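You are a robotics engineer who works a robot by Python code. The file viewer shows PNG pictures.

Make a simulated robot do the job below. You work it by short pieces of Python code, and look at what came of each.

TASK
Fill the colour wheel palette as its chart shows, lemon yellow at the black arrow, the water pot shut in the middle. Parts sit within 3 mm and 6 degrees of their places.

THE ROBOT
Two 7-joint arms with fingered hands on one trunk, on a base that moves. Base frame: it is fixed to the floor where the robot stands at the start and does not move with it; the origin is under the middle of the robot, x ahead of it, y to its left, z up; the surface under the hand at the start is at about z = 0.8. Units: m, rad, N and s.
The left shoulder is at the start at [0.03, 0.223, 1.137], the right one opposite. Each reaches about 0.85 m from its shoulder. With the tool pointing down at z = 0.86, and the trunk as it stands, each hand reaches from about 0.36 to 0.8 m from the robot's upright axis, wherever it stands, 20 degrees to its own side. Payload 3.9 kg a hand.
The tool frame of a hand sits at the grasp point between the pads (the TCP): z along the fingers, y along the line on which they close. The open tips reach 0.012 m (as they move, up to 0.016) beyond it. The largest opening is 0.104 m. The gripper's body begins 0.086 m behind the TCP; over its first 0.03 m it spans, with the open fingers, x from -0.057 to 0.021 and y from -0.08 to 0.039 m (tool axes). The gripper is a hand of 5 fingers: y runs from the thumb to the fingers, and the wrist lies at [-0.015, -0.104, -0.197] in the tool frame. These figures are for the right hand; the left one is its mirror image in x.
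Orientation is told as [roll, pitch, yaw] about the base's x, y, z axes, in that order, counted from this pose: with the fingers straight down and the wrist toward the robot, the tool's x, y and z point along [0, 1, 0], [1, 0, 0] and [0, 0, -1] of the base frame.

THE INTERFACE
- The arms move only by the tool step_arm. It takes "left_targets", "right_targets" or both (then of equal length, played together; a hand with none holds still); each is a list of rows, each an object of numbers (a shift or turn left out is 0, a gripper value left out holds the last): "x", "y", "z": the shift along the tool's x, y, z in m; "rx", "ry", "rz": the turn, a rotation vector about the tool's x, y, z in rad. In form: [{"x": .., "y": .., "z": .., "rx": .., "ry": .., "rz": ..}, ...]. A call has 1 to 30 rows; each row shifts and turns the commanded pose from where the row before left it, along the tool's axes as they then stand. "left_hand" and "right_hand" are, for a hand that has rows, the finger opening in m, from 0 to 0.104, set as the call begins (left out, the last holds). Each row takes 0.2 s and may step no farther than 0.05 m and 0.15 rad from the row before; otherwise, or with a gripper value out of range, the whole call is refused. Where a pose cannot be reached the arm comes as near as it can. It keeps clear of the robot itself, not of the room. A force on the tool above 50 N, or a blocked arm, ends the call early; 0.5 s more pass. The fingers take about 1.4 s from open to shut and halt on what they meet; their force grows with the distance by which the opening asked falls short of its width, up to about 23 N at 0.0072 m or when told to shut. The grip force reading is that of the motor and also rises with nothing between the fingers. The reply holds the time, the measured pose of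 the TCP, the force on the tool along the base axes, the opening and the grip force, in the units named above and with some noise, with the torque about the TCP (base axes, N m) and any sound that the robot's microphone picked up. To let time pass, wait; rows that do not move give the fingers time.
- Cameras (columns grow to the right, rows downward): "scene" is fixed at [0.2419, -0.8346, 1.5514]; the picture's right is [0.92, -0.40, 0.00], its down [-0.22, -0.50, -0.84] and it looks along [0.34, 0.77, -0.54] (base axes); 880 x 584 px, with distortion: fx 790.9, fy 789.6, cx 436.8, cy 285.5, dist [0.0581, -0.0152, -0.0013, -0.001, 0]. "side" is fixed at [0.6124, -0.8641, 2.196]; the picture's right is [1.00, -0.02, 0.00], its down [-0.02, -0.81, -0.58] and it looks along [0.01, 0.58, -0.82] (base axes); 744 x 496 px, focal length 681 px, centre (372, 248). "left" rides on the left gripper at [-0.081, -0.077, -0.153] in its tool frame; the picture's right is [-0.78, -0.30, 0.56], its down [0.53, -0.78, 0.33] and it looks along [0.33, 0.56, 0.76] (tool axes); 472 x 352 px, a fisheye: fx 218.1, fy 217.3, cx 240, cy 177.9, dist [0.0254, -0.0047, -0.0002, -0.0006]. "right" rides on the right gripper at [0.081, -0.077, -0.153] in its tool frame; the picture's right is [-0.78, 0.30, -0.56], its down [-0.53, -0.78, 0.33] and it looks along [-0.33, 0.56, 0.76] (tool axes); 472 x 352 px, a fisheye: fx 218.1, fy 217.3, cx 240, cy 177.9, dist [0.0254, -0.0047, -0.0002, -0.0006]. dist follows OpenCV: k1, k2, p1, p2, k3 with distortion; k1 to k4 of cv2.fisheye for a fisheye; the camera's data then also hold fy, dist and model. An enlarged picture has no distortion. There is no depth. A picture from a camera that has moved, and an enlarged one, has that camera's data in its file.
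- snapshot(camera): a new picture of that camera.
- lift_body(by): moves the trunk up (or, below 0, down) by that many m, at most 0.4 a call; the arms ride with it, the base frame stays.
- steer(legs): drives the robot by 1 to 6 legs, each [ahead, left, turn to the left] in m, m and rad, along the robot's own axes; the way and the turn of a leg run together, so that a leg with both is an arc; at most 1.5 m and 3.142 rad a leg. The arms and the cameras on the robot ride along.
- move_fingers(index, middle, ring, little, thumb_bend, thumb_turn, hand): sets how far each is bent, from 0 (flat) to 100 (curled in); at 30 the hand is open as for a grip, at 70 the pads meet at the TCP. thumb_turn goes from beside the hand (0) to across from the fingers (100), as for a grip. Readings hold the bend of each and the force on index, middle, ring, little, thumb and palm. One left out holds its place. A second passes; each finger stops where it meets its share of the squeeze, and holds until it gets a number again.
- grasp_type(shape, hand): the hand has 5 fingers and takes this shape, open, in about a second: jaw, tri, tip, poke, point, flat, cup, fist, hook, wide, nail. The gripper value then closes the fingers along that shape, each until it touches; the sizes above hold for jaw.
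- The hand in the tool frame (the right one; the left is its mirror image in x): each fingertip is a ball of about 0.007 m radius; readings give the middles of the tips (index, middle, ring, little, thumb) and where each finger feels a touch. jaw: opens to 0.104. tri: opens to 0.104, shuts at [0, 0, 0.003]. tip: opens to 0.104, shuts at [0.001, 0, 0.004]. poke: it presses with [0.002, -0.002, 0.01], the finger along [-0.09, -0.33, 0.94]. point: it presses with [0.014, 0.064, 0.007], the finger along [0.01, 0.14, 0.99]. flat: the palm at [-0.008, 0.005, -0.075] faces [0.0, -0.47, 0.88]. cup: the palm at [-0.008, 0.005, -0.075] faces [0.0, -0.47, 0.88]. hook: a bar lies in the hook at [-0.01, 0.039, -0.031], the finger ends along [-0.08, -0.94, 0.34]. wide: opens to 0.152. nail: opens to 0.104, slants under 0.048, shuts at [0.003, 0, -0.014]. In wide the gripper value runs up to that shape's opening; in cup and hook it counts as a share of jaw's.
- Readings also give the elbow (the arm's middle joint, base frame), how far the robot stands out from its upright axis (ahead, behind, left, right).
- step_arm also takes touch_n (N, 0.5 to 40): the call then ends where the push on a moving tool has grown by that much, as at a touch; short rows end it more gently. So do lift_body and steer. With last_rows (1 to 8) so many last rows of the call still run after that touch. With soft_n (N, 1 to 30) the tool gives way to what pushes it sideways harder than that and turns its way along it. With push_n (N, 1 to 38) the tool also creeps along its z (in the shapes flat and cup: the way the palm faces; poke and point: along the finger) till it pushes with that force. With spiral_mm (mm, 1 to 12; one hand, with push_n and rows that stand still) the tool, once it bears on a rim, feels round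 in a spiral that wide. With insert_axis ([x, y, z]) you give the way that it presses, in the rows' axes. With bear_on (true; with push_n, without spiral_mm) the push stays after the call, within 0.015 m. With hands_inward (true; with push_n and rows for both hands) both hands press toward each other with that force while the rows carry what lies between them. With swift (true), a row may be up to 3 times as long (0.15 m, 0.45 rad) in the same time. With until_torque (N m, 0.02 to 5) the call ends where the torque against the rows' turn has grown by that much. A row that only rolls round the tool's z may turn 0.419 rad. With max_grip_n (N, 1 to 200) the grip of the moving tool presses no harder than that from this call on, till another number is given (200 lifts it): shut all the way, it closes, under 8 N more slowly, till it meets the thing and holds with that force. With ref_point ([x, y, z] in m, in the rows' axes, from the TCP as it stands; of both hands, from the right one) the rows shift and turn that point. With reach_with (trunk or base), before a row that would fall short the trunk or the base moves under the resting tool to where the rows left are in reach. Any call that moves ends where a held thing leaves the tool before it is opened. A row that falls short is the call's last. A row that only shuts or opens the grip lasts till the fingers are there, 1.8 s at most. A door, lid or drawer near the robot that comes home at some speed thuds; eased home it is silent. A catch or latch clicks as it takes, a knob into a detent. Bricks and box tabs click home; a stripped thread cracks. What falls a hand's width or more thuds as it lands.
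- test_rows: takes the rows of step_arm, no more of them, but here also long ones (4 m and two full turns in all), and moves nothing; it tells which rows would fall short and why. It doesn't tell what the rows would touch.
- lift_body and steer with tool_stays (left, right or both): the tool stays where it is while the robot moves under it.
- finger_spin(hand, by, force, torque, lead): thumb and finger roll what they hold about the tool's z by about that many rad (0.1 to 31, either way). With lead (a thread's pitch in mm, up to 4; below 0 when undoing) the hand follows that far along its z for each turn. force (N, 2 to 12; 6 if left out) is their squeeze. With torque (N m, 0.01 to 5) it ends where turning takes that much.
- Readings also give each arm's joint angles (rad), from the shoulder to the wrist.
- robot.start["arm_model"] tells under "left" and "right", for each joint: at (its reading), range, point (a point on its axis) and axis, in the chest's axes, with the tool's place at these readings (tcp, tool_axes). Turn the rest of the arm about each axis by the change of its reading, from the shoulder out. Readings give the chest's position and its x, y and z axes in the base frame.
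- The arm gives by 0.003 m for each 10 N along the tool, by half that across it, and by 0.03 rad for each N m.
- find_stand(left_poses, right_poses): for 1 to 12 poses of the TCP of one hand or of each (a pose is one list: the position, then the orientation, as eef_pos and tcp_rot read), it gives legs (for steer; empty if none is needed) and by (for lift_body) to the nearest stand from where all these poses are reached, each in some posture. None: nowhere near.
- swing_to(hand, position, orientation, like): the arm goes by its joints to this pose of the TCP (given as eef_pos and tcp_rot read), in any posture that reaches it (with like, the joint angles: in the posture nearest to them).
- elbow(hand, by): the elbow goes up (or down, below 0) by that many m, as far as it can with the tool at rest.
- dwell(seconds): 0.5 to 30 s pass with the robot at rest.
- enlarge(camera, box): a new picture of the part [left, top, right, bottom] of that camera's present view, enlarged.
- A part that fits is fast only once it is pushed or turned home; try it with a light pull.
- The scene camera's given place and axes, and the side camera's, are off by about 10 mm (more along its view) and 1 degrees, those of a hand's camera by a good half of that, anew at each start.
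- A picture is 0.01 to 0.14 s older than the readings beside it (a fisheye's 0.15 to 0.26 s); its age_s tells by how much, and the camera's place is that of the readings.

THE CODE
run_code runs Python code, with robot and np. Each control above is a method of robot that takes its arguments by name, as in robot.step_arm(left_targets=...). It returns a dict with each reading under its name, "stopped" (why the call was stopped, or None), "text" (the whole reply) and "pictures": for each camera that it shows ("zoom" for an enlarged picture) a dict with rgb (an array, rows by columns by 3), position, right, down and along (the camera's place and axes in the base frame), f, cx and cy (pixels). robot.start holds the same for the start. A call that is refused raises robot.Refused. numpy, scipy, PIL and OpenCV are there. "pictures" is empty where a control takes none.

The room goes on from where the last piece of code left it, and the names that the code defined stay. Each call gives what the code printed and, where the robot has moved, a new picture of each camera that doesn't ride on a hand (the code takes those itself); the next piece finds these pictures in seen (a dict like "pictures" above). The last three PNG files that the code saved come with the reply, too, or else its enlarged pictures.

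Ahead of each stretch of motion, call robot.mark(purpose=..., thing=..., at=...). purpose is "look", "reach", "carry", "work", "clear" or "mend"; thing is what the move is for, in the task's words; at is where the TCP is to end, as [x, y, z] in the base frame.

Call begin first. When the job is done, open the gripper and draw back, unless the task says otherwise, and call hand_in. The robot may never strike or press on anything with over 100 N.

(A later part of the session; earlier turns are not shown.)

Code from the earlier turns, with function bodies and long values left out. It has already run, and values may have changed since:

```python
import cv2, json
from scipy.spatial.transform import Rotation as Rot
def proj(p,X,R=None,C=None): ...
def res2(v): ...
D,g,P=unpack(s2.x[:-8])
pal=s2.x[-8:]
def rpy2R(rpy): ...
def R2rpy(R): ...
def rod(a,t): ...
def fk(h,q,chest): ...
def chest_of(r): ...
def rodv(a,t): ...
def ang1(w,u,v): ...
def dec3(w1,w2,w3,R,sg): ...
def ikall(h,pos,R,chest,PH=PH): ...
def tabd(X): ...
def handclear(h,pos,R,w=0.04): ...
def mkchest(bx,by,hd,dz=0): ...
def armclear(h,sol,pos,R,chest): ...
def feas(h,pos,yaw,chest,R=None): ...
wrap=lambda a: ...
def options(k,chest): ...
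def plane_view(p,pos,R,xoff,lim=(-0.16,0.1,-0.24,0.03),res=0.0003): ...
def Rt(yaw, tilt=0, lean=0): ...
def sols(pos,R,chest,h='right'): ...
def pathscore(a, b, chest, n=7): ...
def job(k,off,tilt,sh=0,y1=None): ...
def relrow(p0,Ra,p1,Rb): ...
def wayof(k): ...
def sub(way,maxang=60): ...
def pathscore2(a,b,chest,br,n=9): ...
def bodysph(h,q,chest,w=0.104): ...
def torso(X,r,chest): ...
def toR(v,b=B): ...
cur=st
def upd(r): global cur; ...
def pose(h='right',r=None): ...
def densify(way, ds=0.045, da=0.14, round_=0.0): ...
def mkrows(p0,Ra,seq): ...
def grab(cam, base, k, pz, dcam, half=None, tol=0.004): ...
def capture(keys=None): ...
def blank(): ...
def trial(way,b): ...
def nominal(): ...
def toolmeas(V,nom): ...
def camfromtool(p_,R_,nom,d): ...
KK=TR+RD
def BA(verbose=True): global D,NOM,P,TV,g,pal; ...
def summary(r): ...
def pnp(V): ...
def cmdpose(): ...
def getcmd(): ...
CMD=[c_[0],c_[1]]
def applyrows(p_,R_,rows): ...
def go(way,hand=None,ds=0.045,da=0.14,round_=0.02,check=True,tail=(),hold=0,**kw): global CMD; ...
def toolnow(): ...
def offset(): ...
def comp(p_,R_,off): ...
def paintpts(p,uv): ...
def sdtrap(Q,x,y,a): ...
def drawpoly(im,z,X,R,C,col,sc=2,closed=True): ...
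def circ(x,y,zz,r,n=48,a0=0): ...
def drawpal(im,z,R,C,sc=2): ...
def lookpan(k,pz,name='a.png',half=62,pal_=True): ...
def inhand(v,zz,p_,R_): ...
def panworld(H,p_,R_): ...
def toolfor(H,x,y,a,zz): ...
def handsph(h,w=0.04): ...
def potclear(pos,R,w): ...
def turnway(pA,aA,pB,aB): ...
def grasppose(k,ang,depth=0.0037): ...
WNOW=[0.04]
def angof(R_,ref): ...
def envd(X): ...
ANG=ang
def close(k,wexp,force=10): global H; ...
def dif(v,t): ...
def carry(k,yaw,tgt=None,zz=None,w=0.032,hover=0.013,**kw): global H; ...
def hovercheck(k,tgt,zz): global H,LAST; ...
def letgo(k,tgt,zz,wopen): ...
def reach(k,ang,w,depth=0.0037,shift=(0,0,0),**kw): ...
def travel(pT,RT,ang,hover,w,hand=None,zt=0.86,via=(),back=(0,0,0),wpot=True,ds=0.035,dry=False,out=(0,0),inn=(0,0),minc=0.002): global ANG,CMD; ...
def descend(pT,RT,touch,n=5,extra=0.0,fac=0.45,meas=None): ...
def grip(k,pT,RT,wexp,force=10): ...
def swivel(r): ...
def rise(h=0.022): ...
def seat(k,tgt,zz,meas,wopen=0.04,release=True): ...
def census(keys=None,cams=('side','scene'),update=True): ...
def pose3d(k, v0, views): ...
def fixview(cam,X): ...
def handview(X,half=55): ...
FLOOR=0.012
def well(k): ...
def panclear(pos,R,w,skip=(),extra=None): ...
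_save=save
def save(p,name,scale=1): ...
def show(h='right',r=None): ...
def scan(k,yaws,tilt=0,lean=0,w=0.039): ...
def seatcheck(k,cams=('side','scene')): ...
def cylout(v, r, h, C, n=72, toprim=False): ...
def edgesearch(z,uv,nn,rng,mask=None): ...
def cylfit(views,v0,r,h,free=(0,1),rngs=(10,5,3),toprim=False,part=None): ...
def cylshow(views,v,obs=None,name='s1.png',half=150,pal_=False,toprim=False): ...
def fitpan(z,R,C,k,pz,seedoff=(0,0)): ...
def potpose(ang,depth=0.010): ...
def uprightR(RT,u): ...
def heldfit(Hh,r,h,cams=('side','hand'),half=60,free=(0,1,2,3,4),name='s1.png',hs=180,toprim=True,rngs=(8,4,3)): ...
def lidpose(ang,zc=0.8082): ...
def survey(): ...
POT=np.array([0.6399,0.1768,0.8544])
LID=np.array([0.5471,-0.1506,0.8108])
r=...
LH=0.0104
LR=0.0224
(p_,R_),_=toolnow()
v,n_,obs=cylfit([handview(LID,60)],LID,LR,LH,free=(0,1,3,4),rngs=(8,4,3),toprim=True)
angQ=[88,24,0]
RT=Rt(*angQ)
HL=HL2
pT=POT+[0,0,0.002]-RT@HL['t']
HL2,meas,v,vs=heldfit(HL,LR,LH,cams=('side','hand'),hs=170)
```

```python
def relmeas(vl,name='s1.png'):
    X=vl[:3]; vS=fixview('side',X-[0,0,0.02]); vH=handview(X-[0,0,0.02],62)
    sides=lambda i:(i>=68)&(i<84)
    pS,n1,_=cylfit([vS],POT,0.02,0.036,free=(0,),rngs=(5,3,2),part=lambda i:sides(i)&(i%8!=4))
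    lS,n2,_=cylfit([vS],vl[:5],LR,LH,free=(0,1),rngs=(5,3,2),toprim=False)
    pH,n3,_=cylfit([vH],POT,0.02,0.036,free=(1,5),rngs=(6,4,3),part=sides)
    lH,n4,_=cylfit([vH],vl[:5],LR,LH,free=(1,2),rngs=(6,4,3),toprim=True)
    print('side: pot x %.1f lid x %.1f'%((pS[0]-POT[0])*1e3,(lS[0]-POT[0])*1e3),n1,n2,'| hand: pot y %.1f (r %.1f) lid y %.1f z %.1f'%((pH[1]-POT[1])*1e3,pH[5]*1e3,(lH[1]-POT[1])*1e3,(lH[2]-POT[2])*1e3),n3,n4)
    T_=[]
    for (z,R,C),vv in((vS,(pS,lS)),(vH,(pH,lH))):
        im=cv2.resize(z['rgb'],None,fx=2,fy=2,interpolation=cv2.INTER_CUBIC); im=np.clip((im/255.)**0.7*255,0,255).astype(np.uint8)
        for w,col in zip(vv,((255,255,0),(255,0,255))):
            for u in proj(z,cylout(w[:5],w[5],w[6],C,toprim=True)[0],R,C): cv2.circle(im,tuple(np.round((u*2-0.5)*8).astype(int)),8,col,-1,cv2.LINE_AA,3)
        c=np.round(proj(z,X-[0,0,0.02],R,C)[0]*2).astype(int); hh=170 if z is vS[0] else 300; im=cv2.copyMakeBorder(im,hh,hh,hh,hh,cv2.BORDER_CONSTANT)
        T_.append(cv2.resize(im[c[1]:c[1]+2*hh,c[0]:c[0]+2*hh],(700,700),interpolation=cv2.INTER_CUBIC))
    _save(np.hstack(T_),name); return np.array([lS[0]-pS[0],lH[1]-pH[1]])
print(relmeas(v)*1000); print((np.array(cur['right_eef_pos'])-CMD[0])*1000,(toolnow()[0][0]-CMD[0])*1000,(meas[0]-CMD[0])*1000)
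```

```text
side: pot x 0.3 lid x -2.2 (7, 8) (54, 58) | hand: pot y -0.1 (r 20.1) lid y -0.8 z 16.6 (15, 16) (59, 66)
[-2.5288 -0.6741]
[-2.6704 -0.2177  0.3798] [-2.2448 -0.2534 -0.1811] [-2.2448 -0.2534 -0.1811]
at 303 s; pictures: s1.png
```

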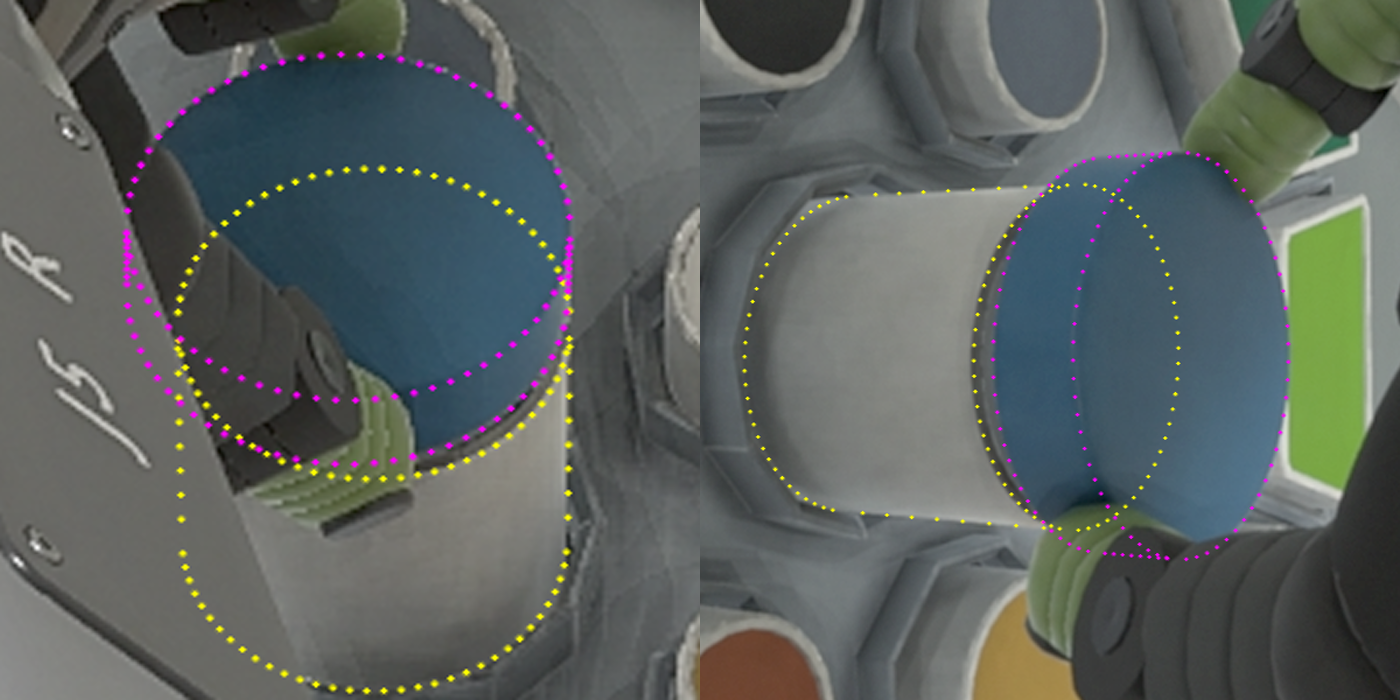

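```python
HL=HL2
Rn=Rot.from_rotvec(np.radians([0.5,-0.6,0])).as_matrix()@CMD[1]
pn=CMD[0]+[0.0012,0.00055,-0.0042]+(CMD[1]-Rn)@HL['t']
r=go([],tail=[((CMD[0]+pn)/2,Rn),(pn,Rn)],hold=1,touch_n=2,check=False)
HL2,meas,v,vs=heldfit(HL,LR,LH,cams=('side','hand'),hs=170,name='z.png',rngs=(5,3,2))
print((HL2['t']*1000).round(1),'lid - pot',((v[:3]-POT)*1000).round(1)); d=relmeas(v); print(d*1000,(meas[0]-CMD[0])*1000); blank()
```

```text
t 303.7  pos [0.6369, 0.1779, 0.8689] F [-0.5, 0.6, -0.9] w 0.0397 ff [4.4, 0.0, 0.0, 0.1, 4.5, 0.0] elb z 1.1376
   rows 3 meas-cmd mm [-1.2 -0.2  0.2] deg [-0.12 -0.11  0.12]
   held: top [0.6396 0.1765 0.867 ] bottom [0.6399 0.1767 0.8566] tip deg [ 1.4 -1.7] slip [-0.4 -0.2 -0.1] (129, 134)
[-1.8 -1.3  2.7] lid - pot [-0.3 -0.3 12.6]
side: pot x 0.2 lid x -0.4 (9, 9) (61, 62) | hand: pot y 0.1 (r 20.1) lid y -0.4 z 12.4 (14, 15) (53, 65)
[-0.5689 -0.5129] [-1.2071 -0.1744  0.057 ]
at 304 s; pictures: scene, side, s1.png, z.png
```

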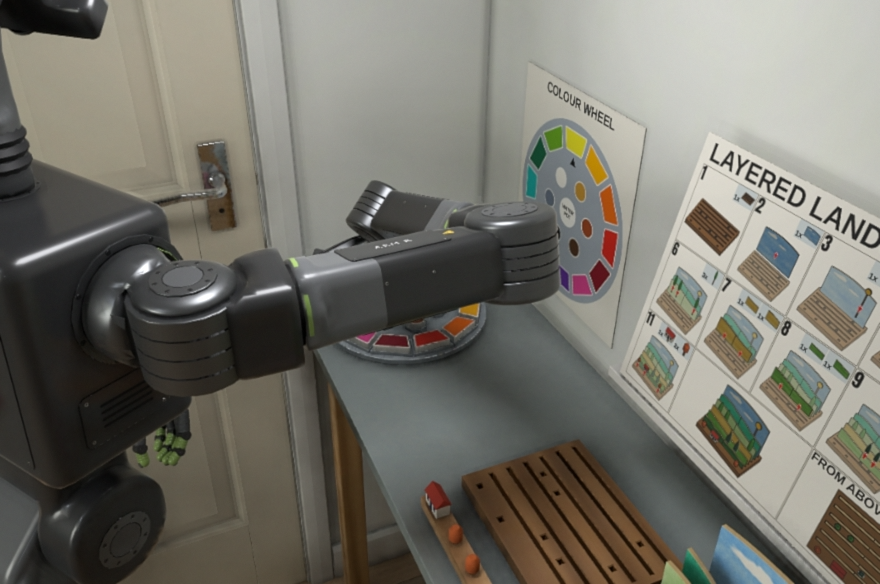

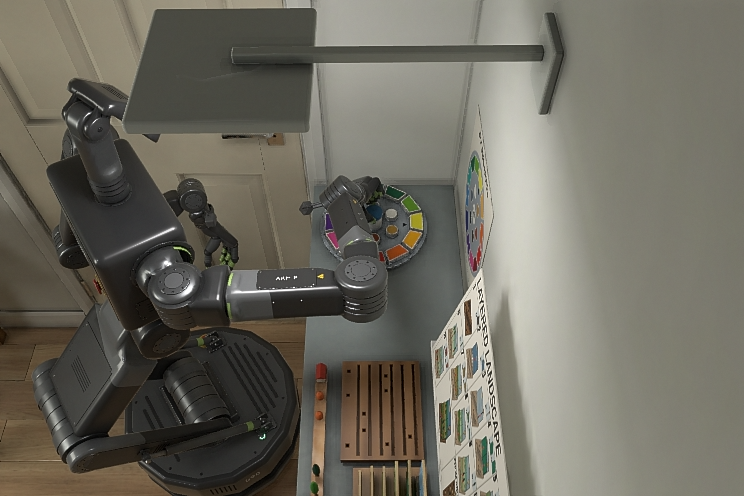

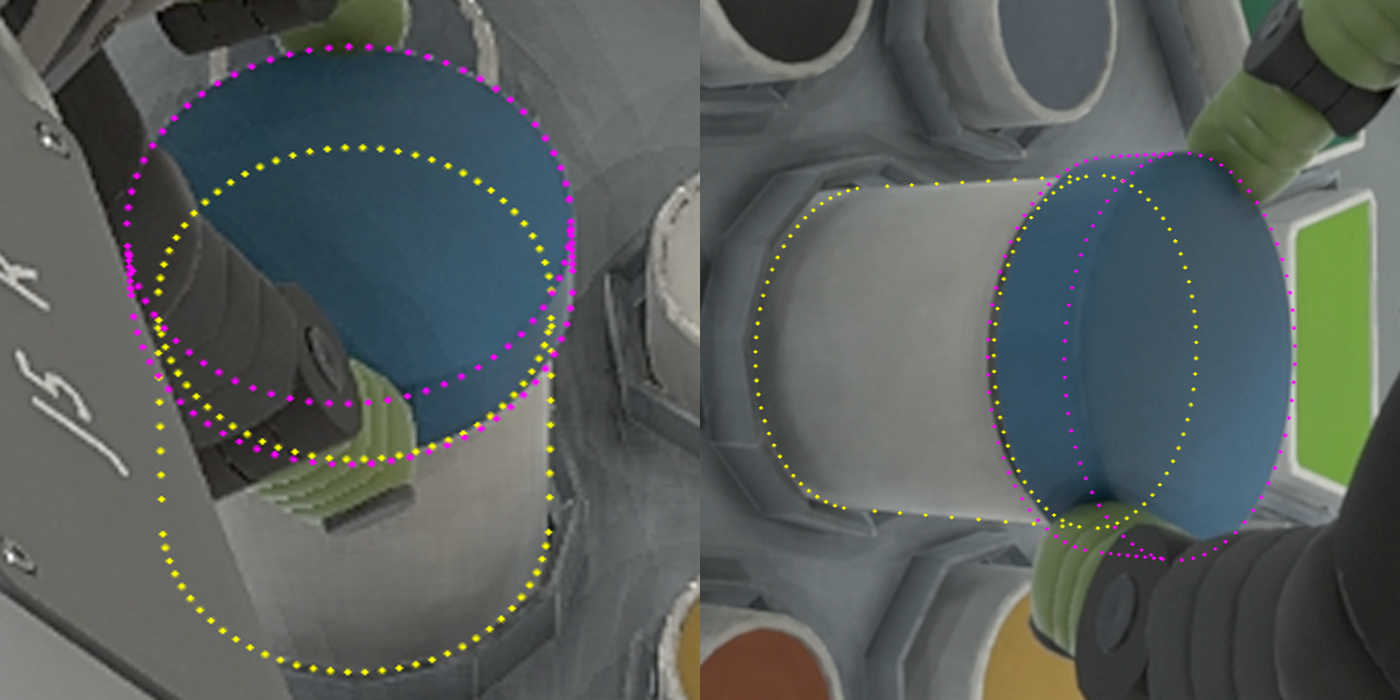

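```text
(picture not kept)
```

```python
HL=HL2
robot.mark(purpose='work',thing='lid of the water pot',at=(CMD[0]+[0,0,-0.011]).round(4).tolist())
p0=CMD[0]+[0.0,0.0003,0]
r=go([],tail=[(p0-[0,0,dz],CMD[1]) for dz in(0.0015,0.0032,0.005,0.007,0.0088,0.0102,0.0112)],hold=1,touch_n=2,check=False); print(r['right_touch'])
HL2,meas,v,vs=heldfit(HL,LR,LH,cams=('side','hand'),hs=170,name='s1.png',rngs=(10,5,3))
print((HL2['t']*1000).round(1),'lid - pot',((v[:3]-POT)*1000).round(1))
```

```text
t 305.2 STOP pos [0.6366, 0.1778, 0.8644] F [-0.3, -0.1, 0.3] w 0.04 ff [4.1, 0.0, 0.1, 0.0, 4.0, 0.0] elb z 1.1311
   !! ["stopped in row 5 (right hand): the force on the tool changed by as much as was asked; the commanded pose now lies on the row's line, as far along as the tool got"]
   rows 8 meas-cmd mm [-1.1 -0.4  0.9] deg [-0.16 -0.2  -0.01]
[[-0.0001, 0.021, 0.0043], None, None, None, [-0.0001, -0.0236, 0.0029]]
   held: top [0.6402 0.1773 0.8614] bottom [0.64   0.1771 0.851 ] tip deg [-0.9  0.8] slip [ 1.3  1.2 -0.7] (126, 153)
[-2.6 -0.1  3.9] lid - pot [0.3 0.5 7. ]
at 305 s; pictures: scene, side, s1.png
```

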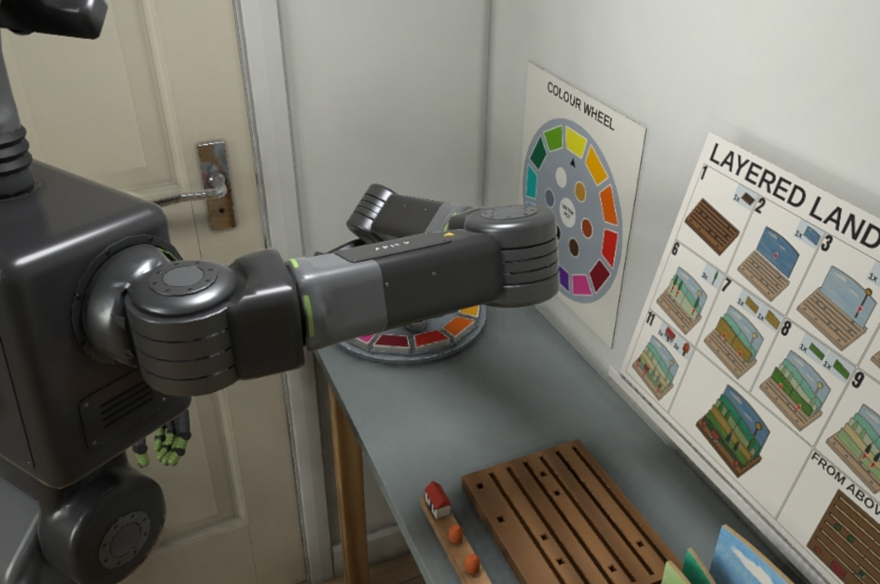

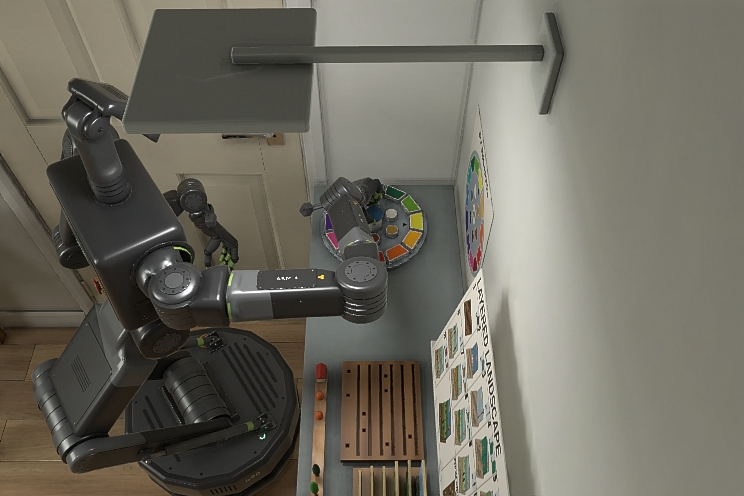

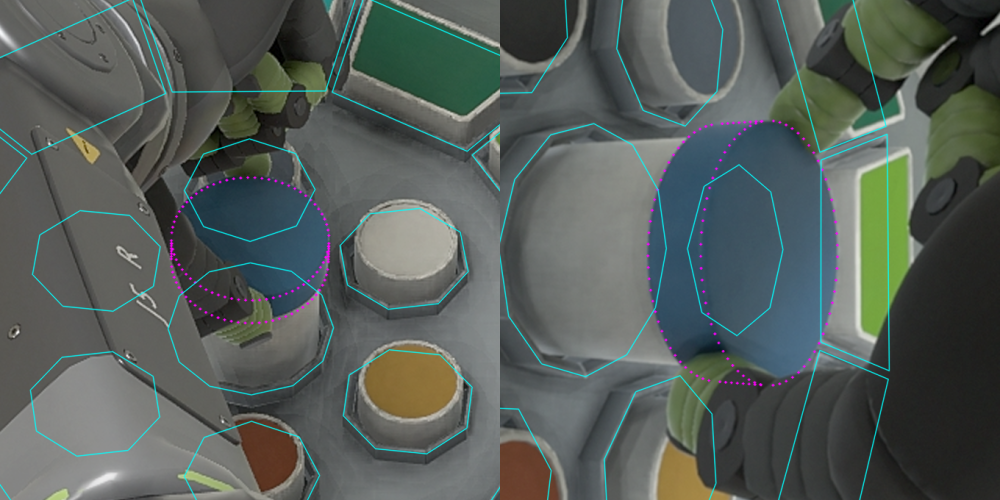

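```python
HL=HL2
p0=CMD[0].copy()
r=go([],tail=[(p0-[0,0,dz],CMD[1]) for dz in(0.0015,0.003,0.0045,0.0058,0.0068)],hold=2,touch_n=4,check=False); print(r['right_touch']); print(r['text'][-400:])
HL2,meas,v,vs=heldfit(HL,LR,LH,cams=('side','hand'),hs=170,name='s1.png',rngs=(10,5,3))
print((HL2['t']*1000).round(1),'lid - pot',((v[:3]-POT)*1000).round(1))
```

```text
t 307.2  pos [0.637, 0.1781, 0.8578] F [0.0, 0.6, 0.2] w 0.0405 ff [4.5, 0.0, 0.0, 0.0, 4.7, 0.0] elb z 1.1314
   rows 7 meas-cmd mm [-0.7 -0.1  1.1] deg [-0.16 -0.2  -0.01]
[[0.0001, 0.0224, 0.0039], None, None, None, [-0.0002, -0.0237, 0.0035]]
 -0.812, 0.473]
right_elbow: [0.6055, -0.2139, 1.1314]
right joints allow a turn about the tool's z of: [2.618, -3.142]
trunk travel left (down, up): [-0.257, 0.135]
robot x, y, heading: [0.1343, -0.046, 0.569]
stands out: [0.58, 0.391, 0.316, 0.464]
chest position: [0.1264, -0.0547, 1.1418]
chest axes: [[0.8421, 0.5352, -0.0665], [-0.5364, 0.844, 0.0002], [0.0562, 0.0355, 0.9978]]
stops so far: 1
   held: top [0.6407 0.1771 0.8566] bottom [0.6408 0.1772 0.8462] tip deg [ 0.2 -0.4] slip [-0.3 -0.4  0.9] (131, 145)
[-2.8 -0.4  3. ] lid - pot [0.8 0.3 2.2]
at 307 s; pictures: scene, side, s1.png
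```

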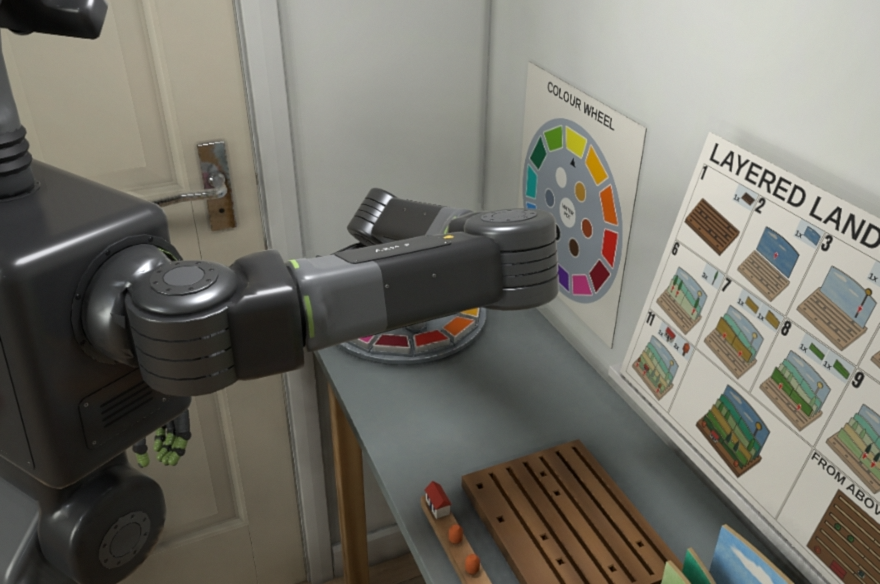

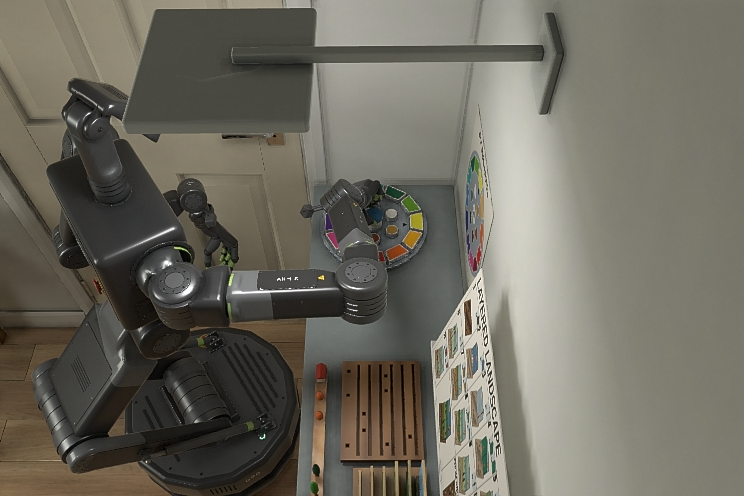

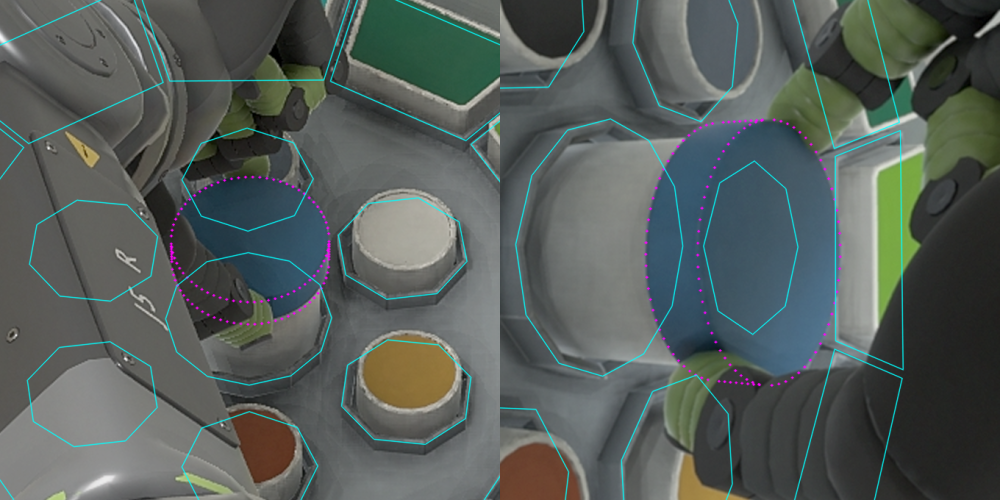

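```python
HL=HL2
p0=CMD[0].copy()
r=go([],tail=[(p0-[0,0,dz],CMD[1]) for dz in(0.001,0.002,0.003)],hold=2,touch_n=5,check=False); print(r['right_touch'])
HL2,meas,v,vs=heldfit(HL,LR,LH,cams=('side','hand'),hs=170,name='s1.png',rngs=(10,5,3))
print((HL2['t']*1000).round(1),'lid - pot',((v[:3]-POT)*1000).round(1))
```

```text
t 308.4  pos [0.6376, 0.1781, 0.8555] F [0.0, -0.4, 2.9] w 0.0399 ff [9.2, 0.0, 0.1, 0.0, 9.2, 0.0] elb z 1.1293
   rows 5 meas-cmd mm [-0.1 -0.1  1.8] deg [-0.16 -0.2  -0.01]
[[0.0002, 0.0205, 0.0022], None, None, None, [-0.0016, -0.0232, 0.0023]]
   held: top [0.6407 0.1773 0.8562] bottom [0.6408 0.1772 0.8458] tip deg [-0.  -0.2] slip [ 0.  -0.4  2.2] (140, 149)
[-3.7 -0.8  1. ] lid - pot [0.8 0.5 1.8]
at 308 s; pictures: scene, side, s1.png
```

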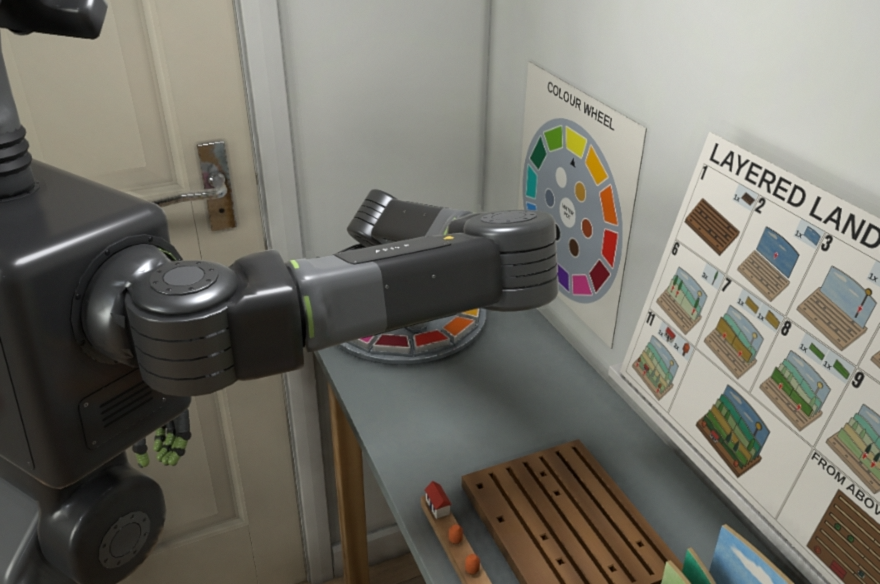

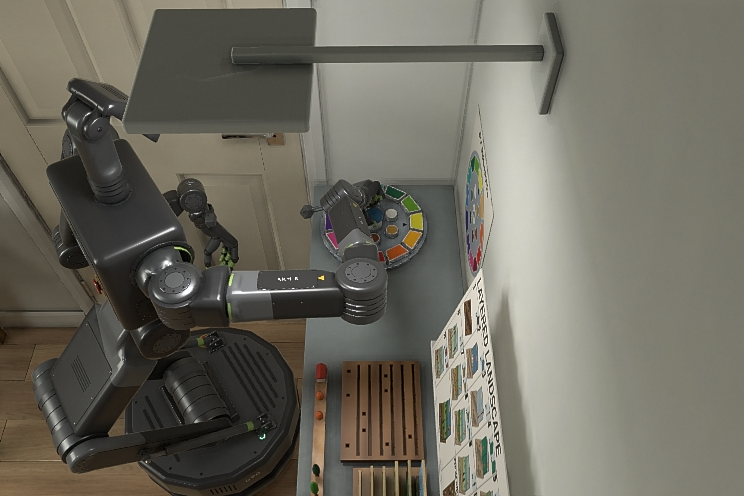

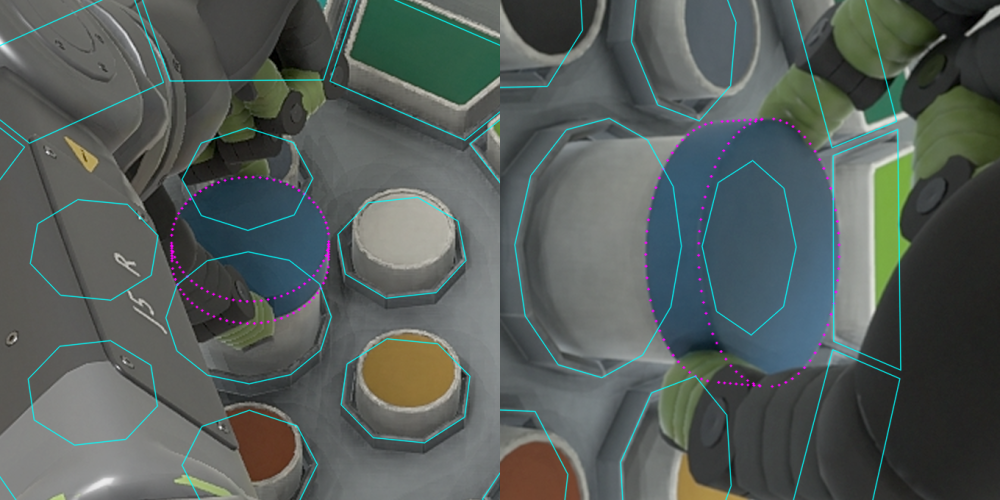

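```python
endp=np.array([0.60,-0.09,0.93]); angE=[115,15,0]; RE=Rt(*angE)
robot.mark(purpose='clear',thing='water pot and its lid',at=endp.tolist())
go([],hand=0.062,hold=1,check=False); WNOW[0]=0.062
POT=np.array([0.6405,0.177,0.8565])
p0,Ra=CMD; up=p0+[0,0,0.055]
way=[(up,Ra)]+turnway(up,ANG,endp,angE); way[-1]=(endp,RE)
seq=densify([(p0,Ra)]+way,0.035,0.145,0.022); fine=densify([(p0,Ra)]+seq,0.008,0.04)
print('wall',min(handclear('right',a,b,0.062) for a,b in fine),'pot',min(potclear(a,b,0.062) for a,b in fine),cur['right_finger forces'])
assert max(cur['right_finger forces'])<0.5
r=go([],tail=seq,hold=1); ANG=angE
```

```text
t 310.1  pos [0.6376, 0.1791, 0.8543] F [-0.2, 0.8, -1.0] w 0.06 ff [0.0, 0.0, 0.0, 0.0, 0.0, 0.0] elb z 1.129
   !! ['heard: snap']
   rows 1 meas-cmd mm [-0.1  0.9  0.6] deg [-0.16 -0.2  -0.01]
wall 0.1075749458807486 pot 0.009915763771811416 [0.0, 0.0, 0.0, 0.0, 0.0, 0.0]
t 312.7  pos [0.599, -0.0852, 0.9302] F [0.7, 0.0, -0.2] w 0.06 ff [0.0, 0.0, 0.0, 0.0, 0.0, 0.0] elb z 1.143
   rows 11 meas-cmd mm [-1.   4.8  0.2] deg [ 0.08 -0.17  0.16]
at 313 s; pictures: scene, side
```

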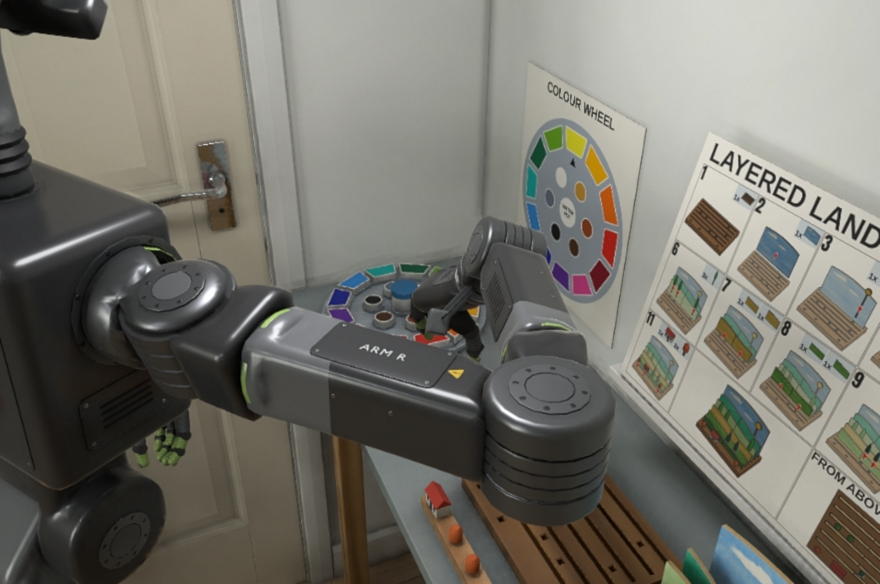

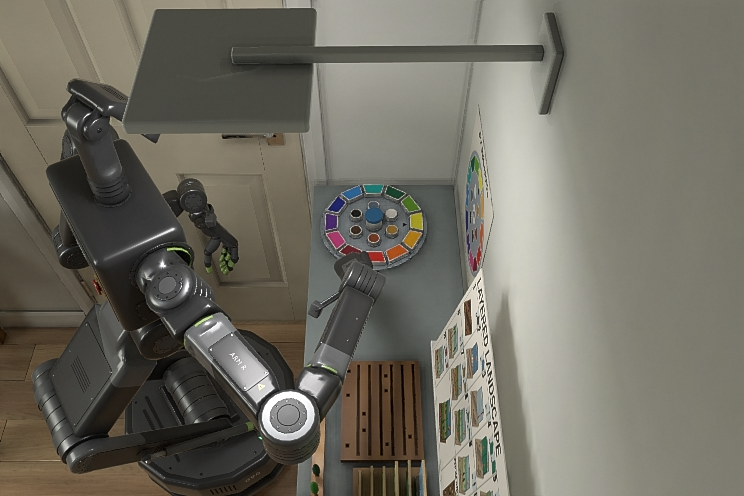

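```python
X=np.array([0.6405,0.177,0.8562]); vs=[fixview('scene',X-[0,0,0.02]),fixview('side',X-[0,0,0.02]),handview(X-[0,0,0.02],40)]
v,n_,obs=cylfit(vs[:2],X,LR,LH,free=(0,1,2,3,4),rngs=(6,3,2),toprim=True); print('lid',v[:3].round(4),'off centre',((v[:2]-pal[:2])*1000).round(1),'tip',np.degrees(v[3:5]).round(1),n_)
T_=[]
for z,R,C in vs:
    c=np.round(proj(z,X-[0,0,0.02],R,C)[0]).astype(int); hh=150 if z is vs[0][0] else (95 if z is vs[1][0] else 130); im=cv2.copyMakeBorder(z['rgb'].astype(np.uint8),hh,hh,hh,hh,cv2.BORDER_CONSTANT)
    T_.append(cv2.resize(im[c[1]:c[1]+2*hh,c[0]:c[0]+2*hh],(500,500),interpolation=cv2.INTER_CUBIC))
_save(np.hstack(T_),'s1.png')
for k in KK:
    try:
        vv,info,_=fitpan(*fixview('side',np.r_[well(k)[:2],0.827]),k,np.r_[well(k),g[3]+FLOOR],(0,0.006) if k in('grey','red','crimson') else (0,0)); print('%-8s'%k,dif(vv,well(k)),info)
    except Exception as e: print(k,e)
r=robot.enlarge(camera='side',box=[305,178,443,274]); save(r['pictures']['zoom'],'s2.png')
r=robot.snapshot(camera='right'); save(r['pictures']['right'],'s3.png',2)
```

```text
lid [0.6409 0.1773 0.8567] off centre [ 0.7 -0.1] tip [-0.2 -0.4] (212, 214)
lemon    [0.4 0.3 0.2] ([96, 62, 56, 65], 293, 0.25)
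amber    [ 0.7  0.4 -0.1] ([88, 64, 60, 50], 265, 0.22)
orange   [-0.4 -0.5  0.1] ([107, 50, 76, 54], 288, 0.17)
red      [ 0.4  0.2 -0.5] ([76, 52, 82, 0], 213, 0.16)
crimson  [-0.5  0.3  0.1] ([37, 5, 78, 49], 201, 0.14)
pink     [ 0.2  0.4 -0.1] ([87, 49, 62, 65], 265, 0.23)
purple   [0.4 0.1 0. ] ([93, 63, 69, 61], 289, 0.18)
dblue    [-0.2 -0.3 -0.5] ([80, 58, 58, 43], 243, 0.18)
lblue    [ 0.   0.2 -0.7] ([101, 43, 74, 46], 266, 0.16)
teal     [0.1 0.1 0.8] ([117, 45, 85, 41], 295, 0.22)
dgreen   [ 0.  -0.4 -0. ] ([102, 46, 72, 43], 267, 0.17)
lgreen   [0.4 0.2 0.1] ([80, 45, 59, 61], 245, 0.21)
ochre    [0.7 0.3 0. ] (156, 156, 0.23)
sienna   [-0.2  0.5  0. ] (157, 157, 0.19)
brown    [-0.1 -0.5  0. ] (154, 154, 0.18)
black    [0.2 0.5 0. ] (150, 150, 0.18)
grey     [-0.   0.7  0. ] (101, 103, 0.2)
white    [0.4 0.  0. ] (72, 83)
at 313 s; pictures: s1.png, s2.png, s3.png
```

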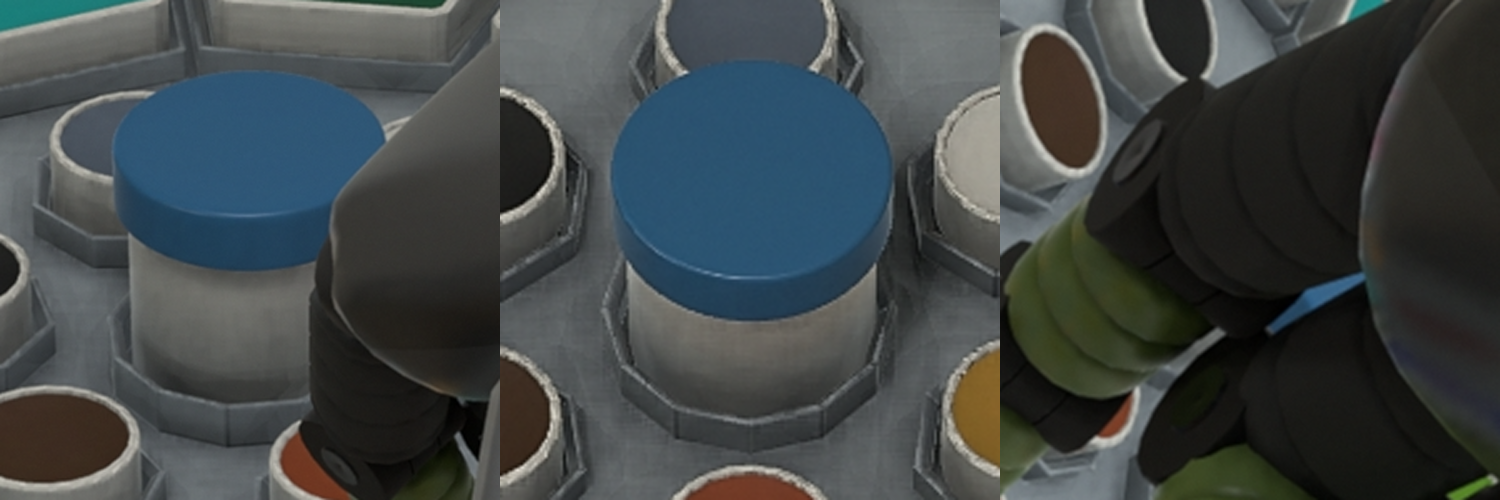

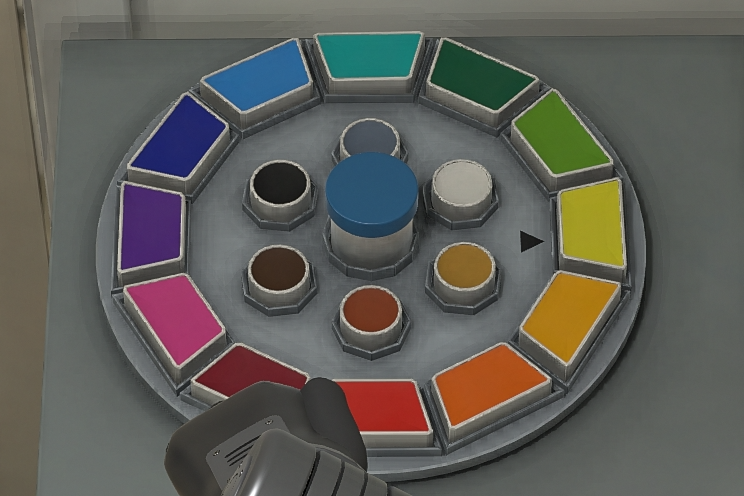

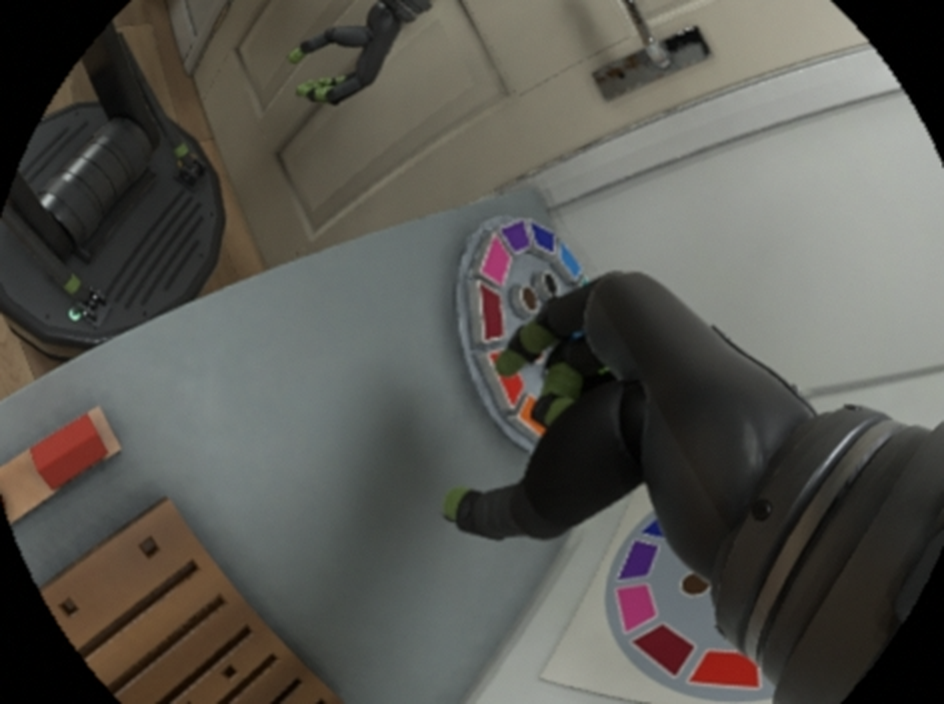

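Request:
hand_in()

```text
Handed in.
```

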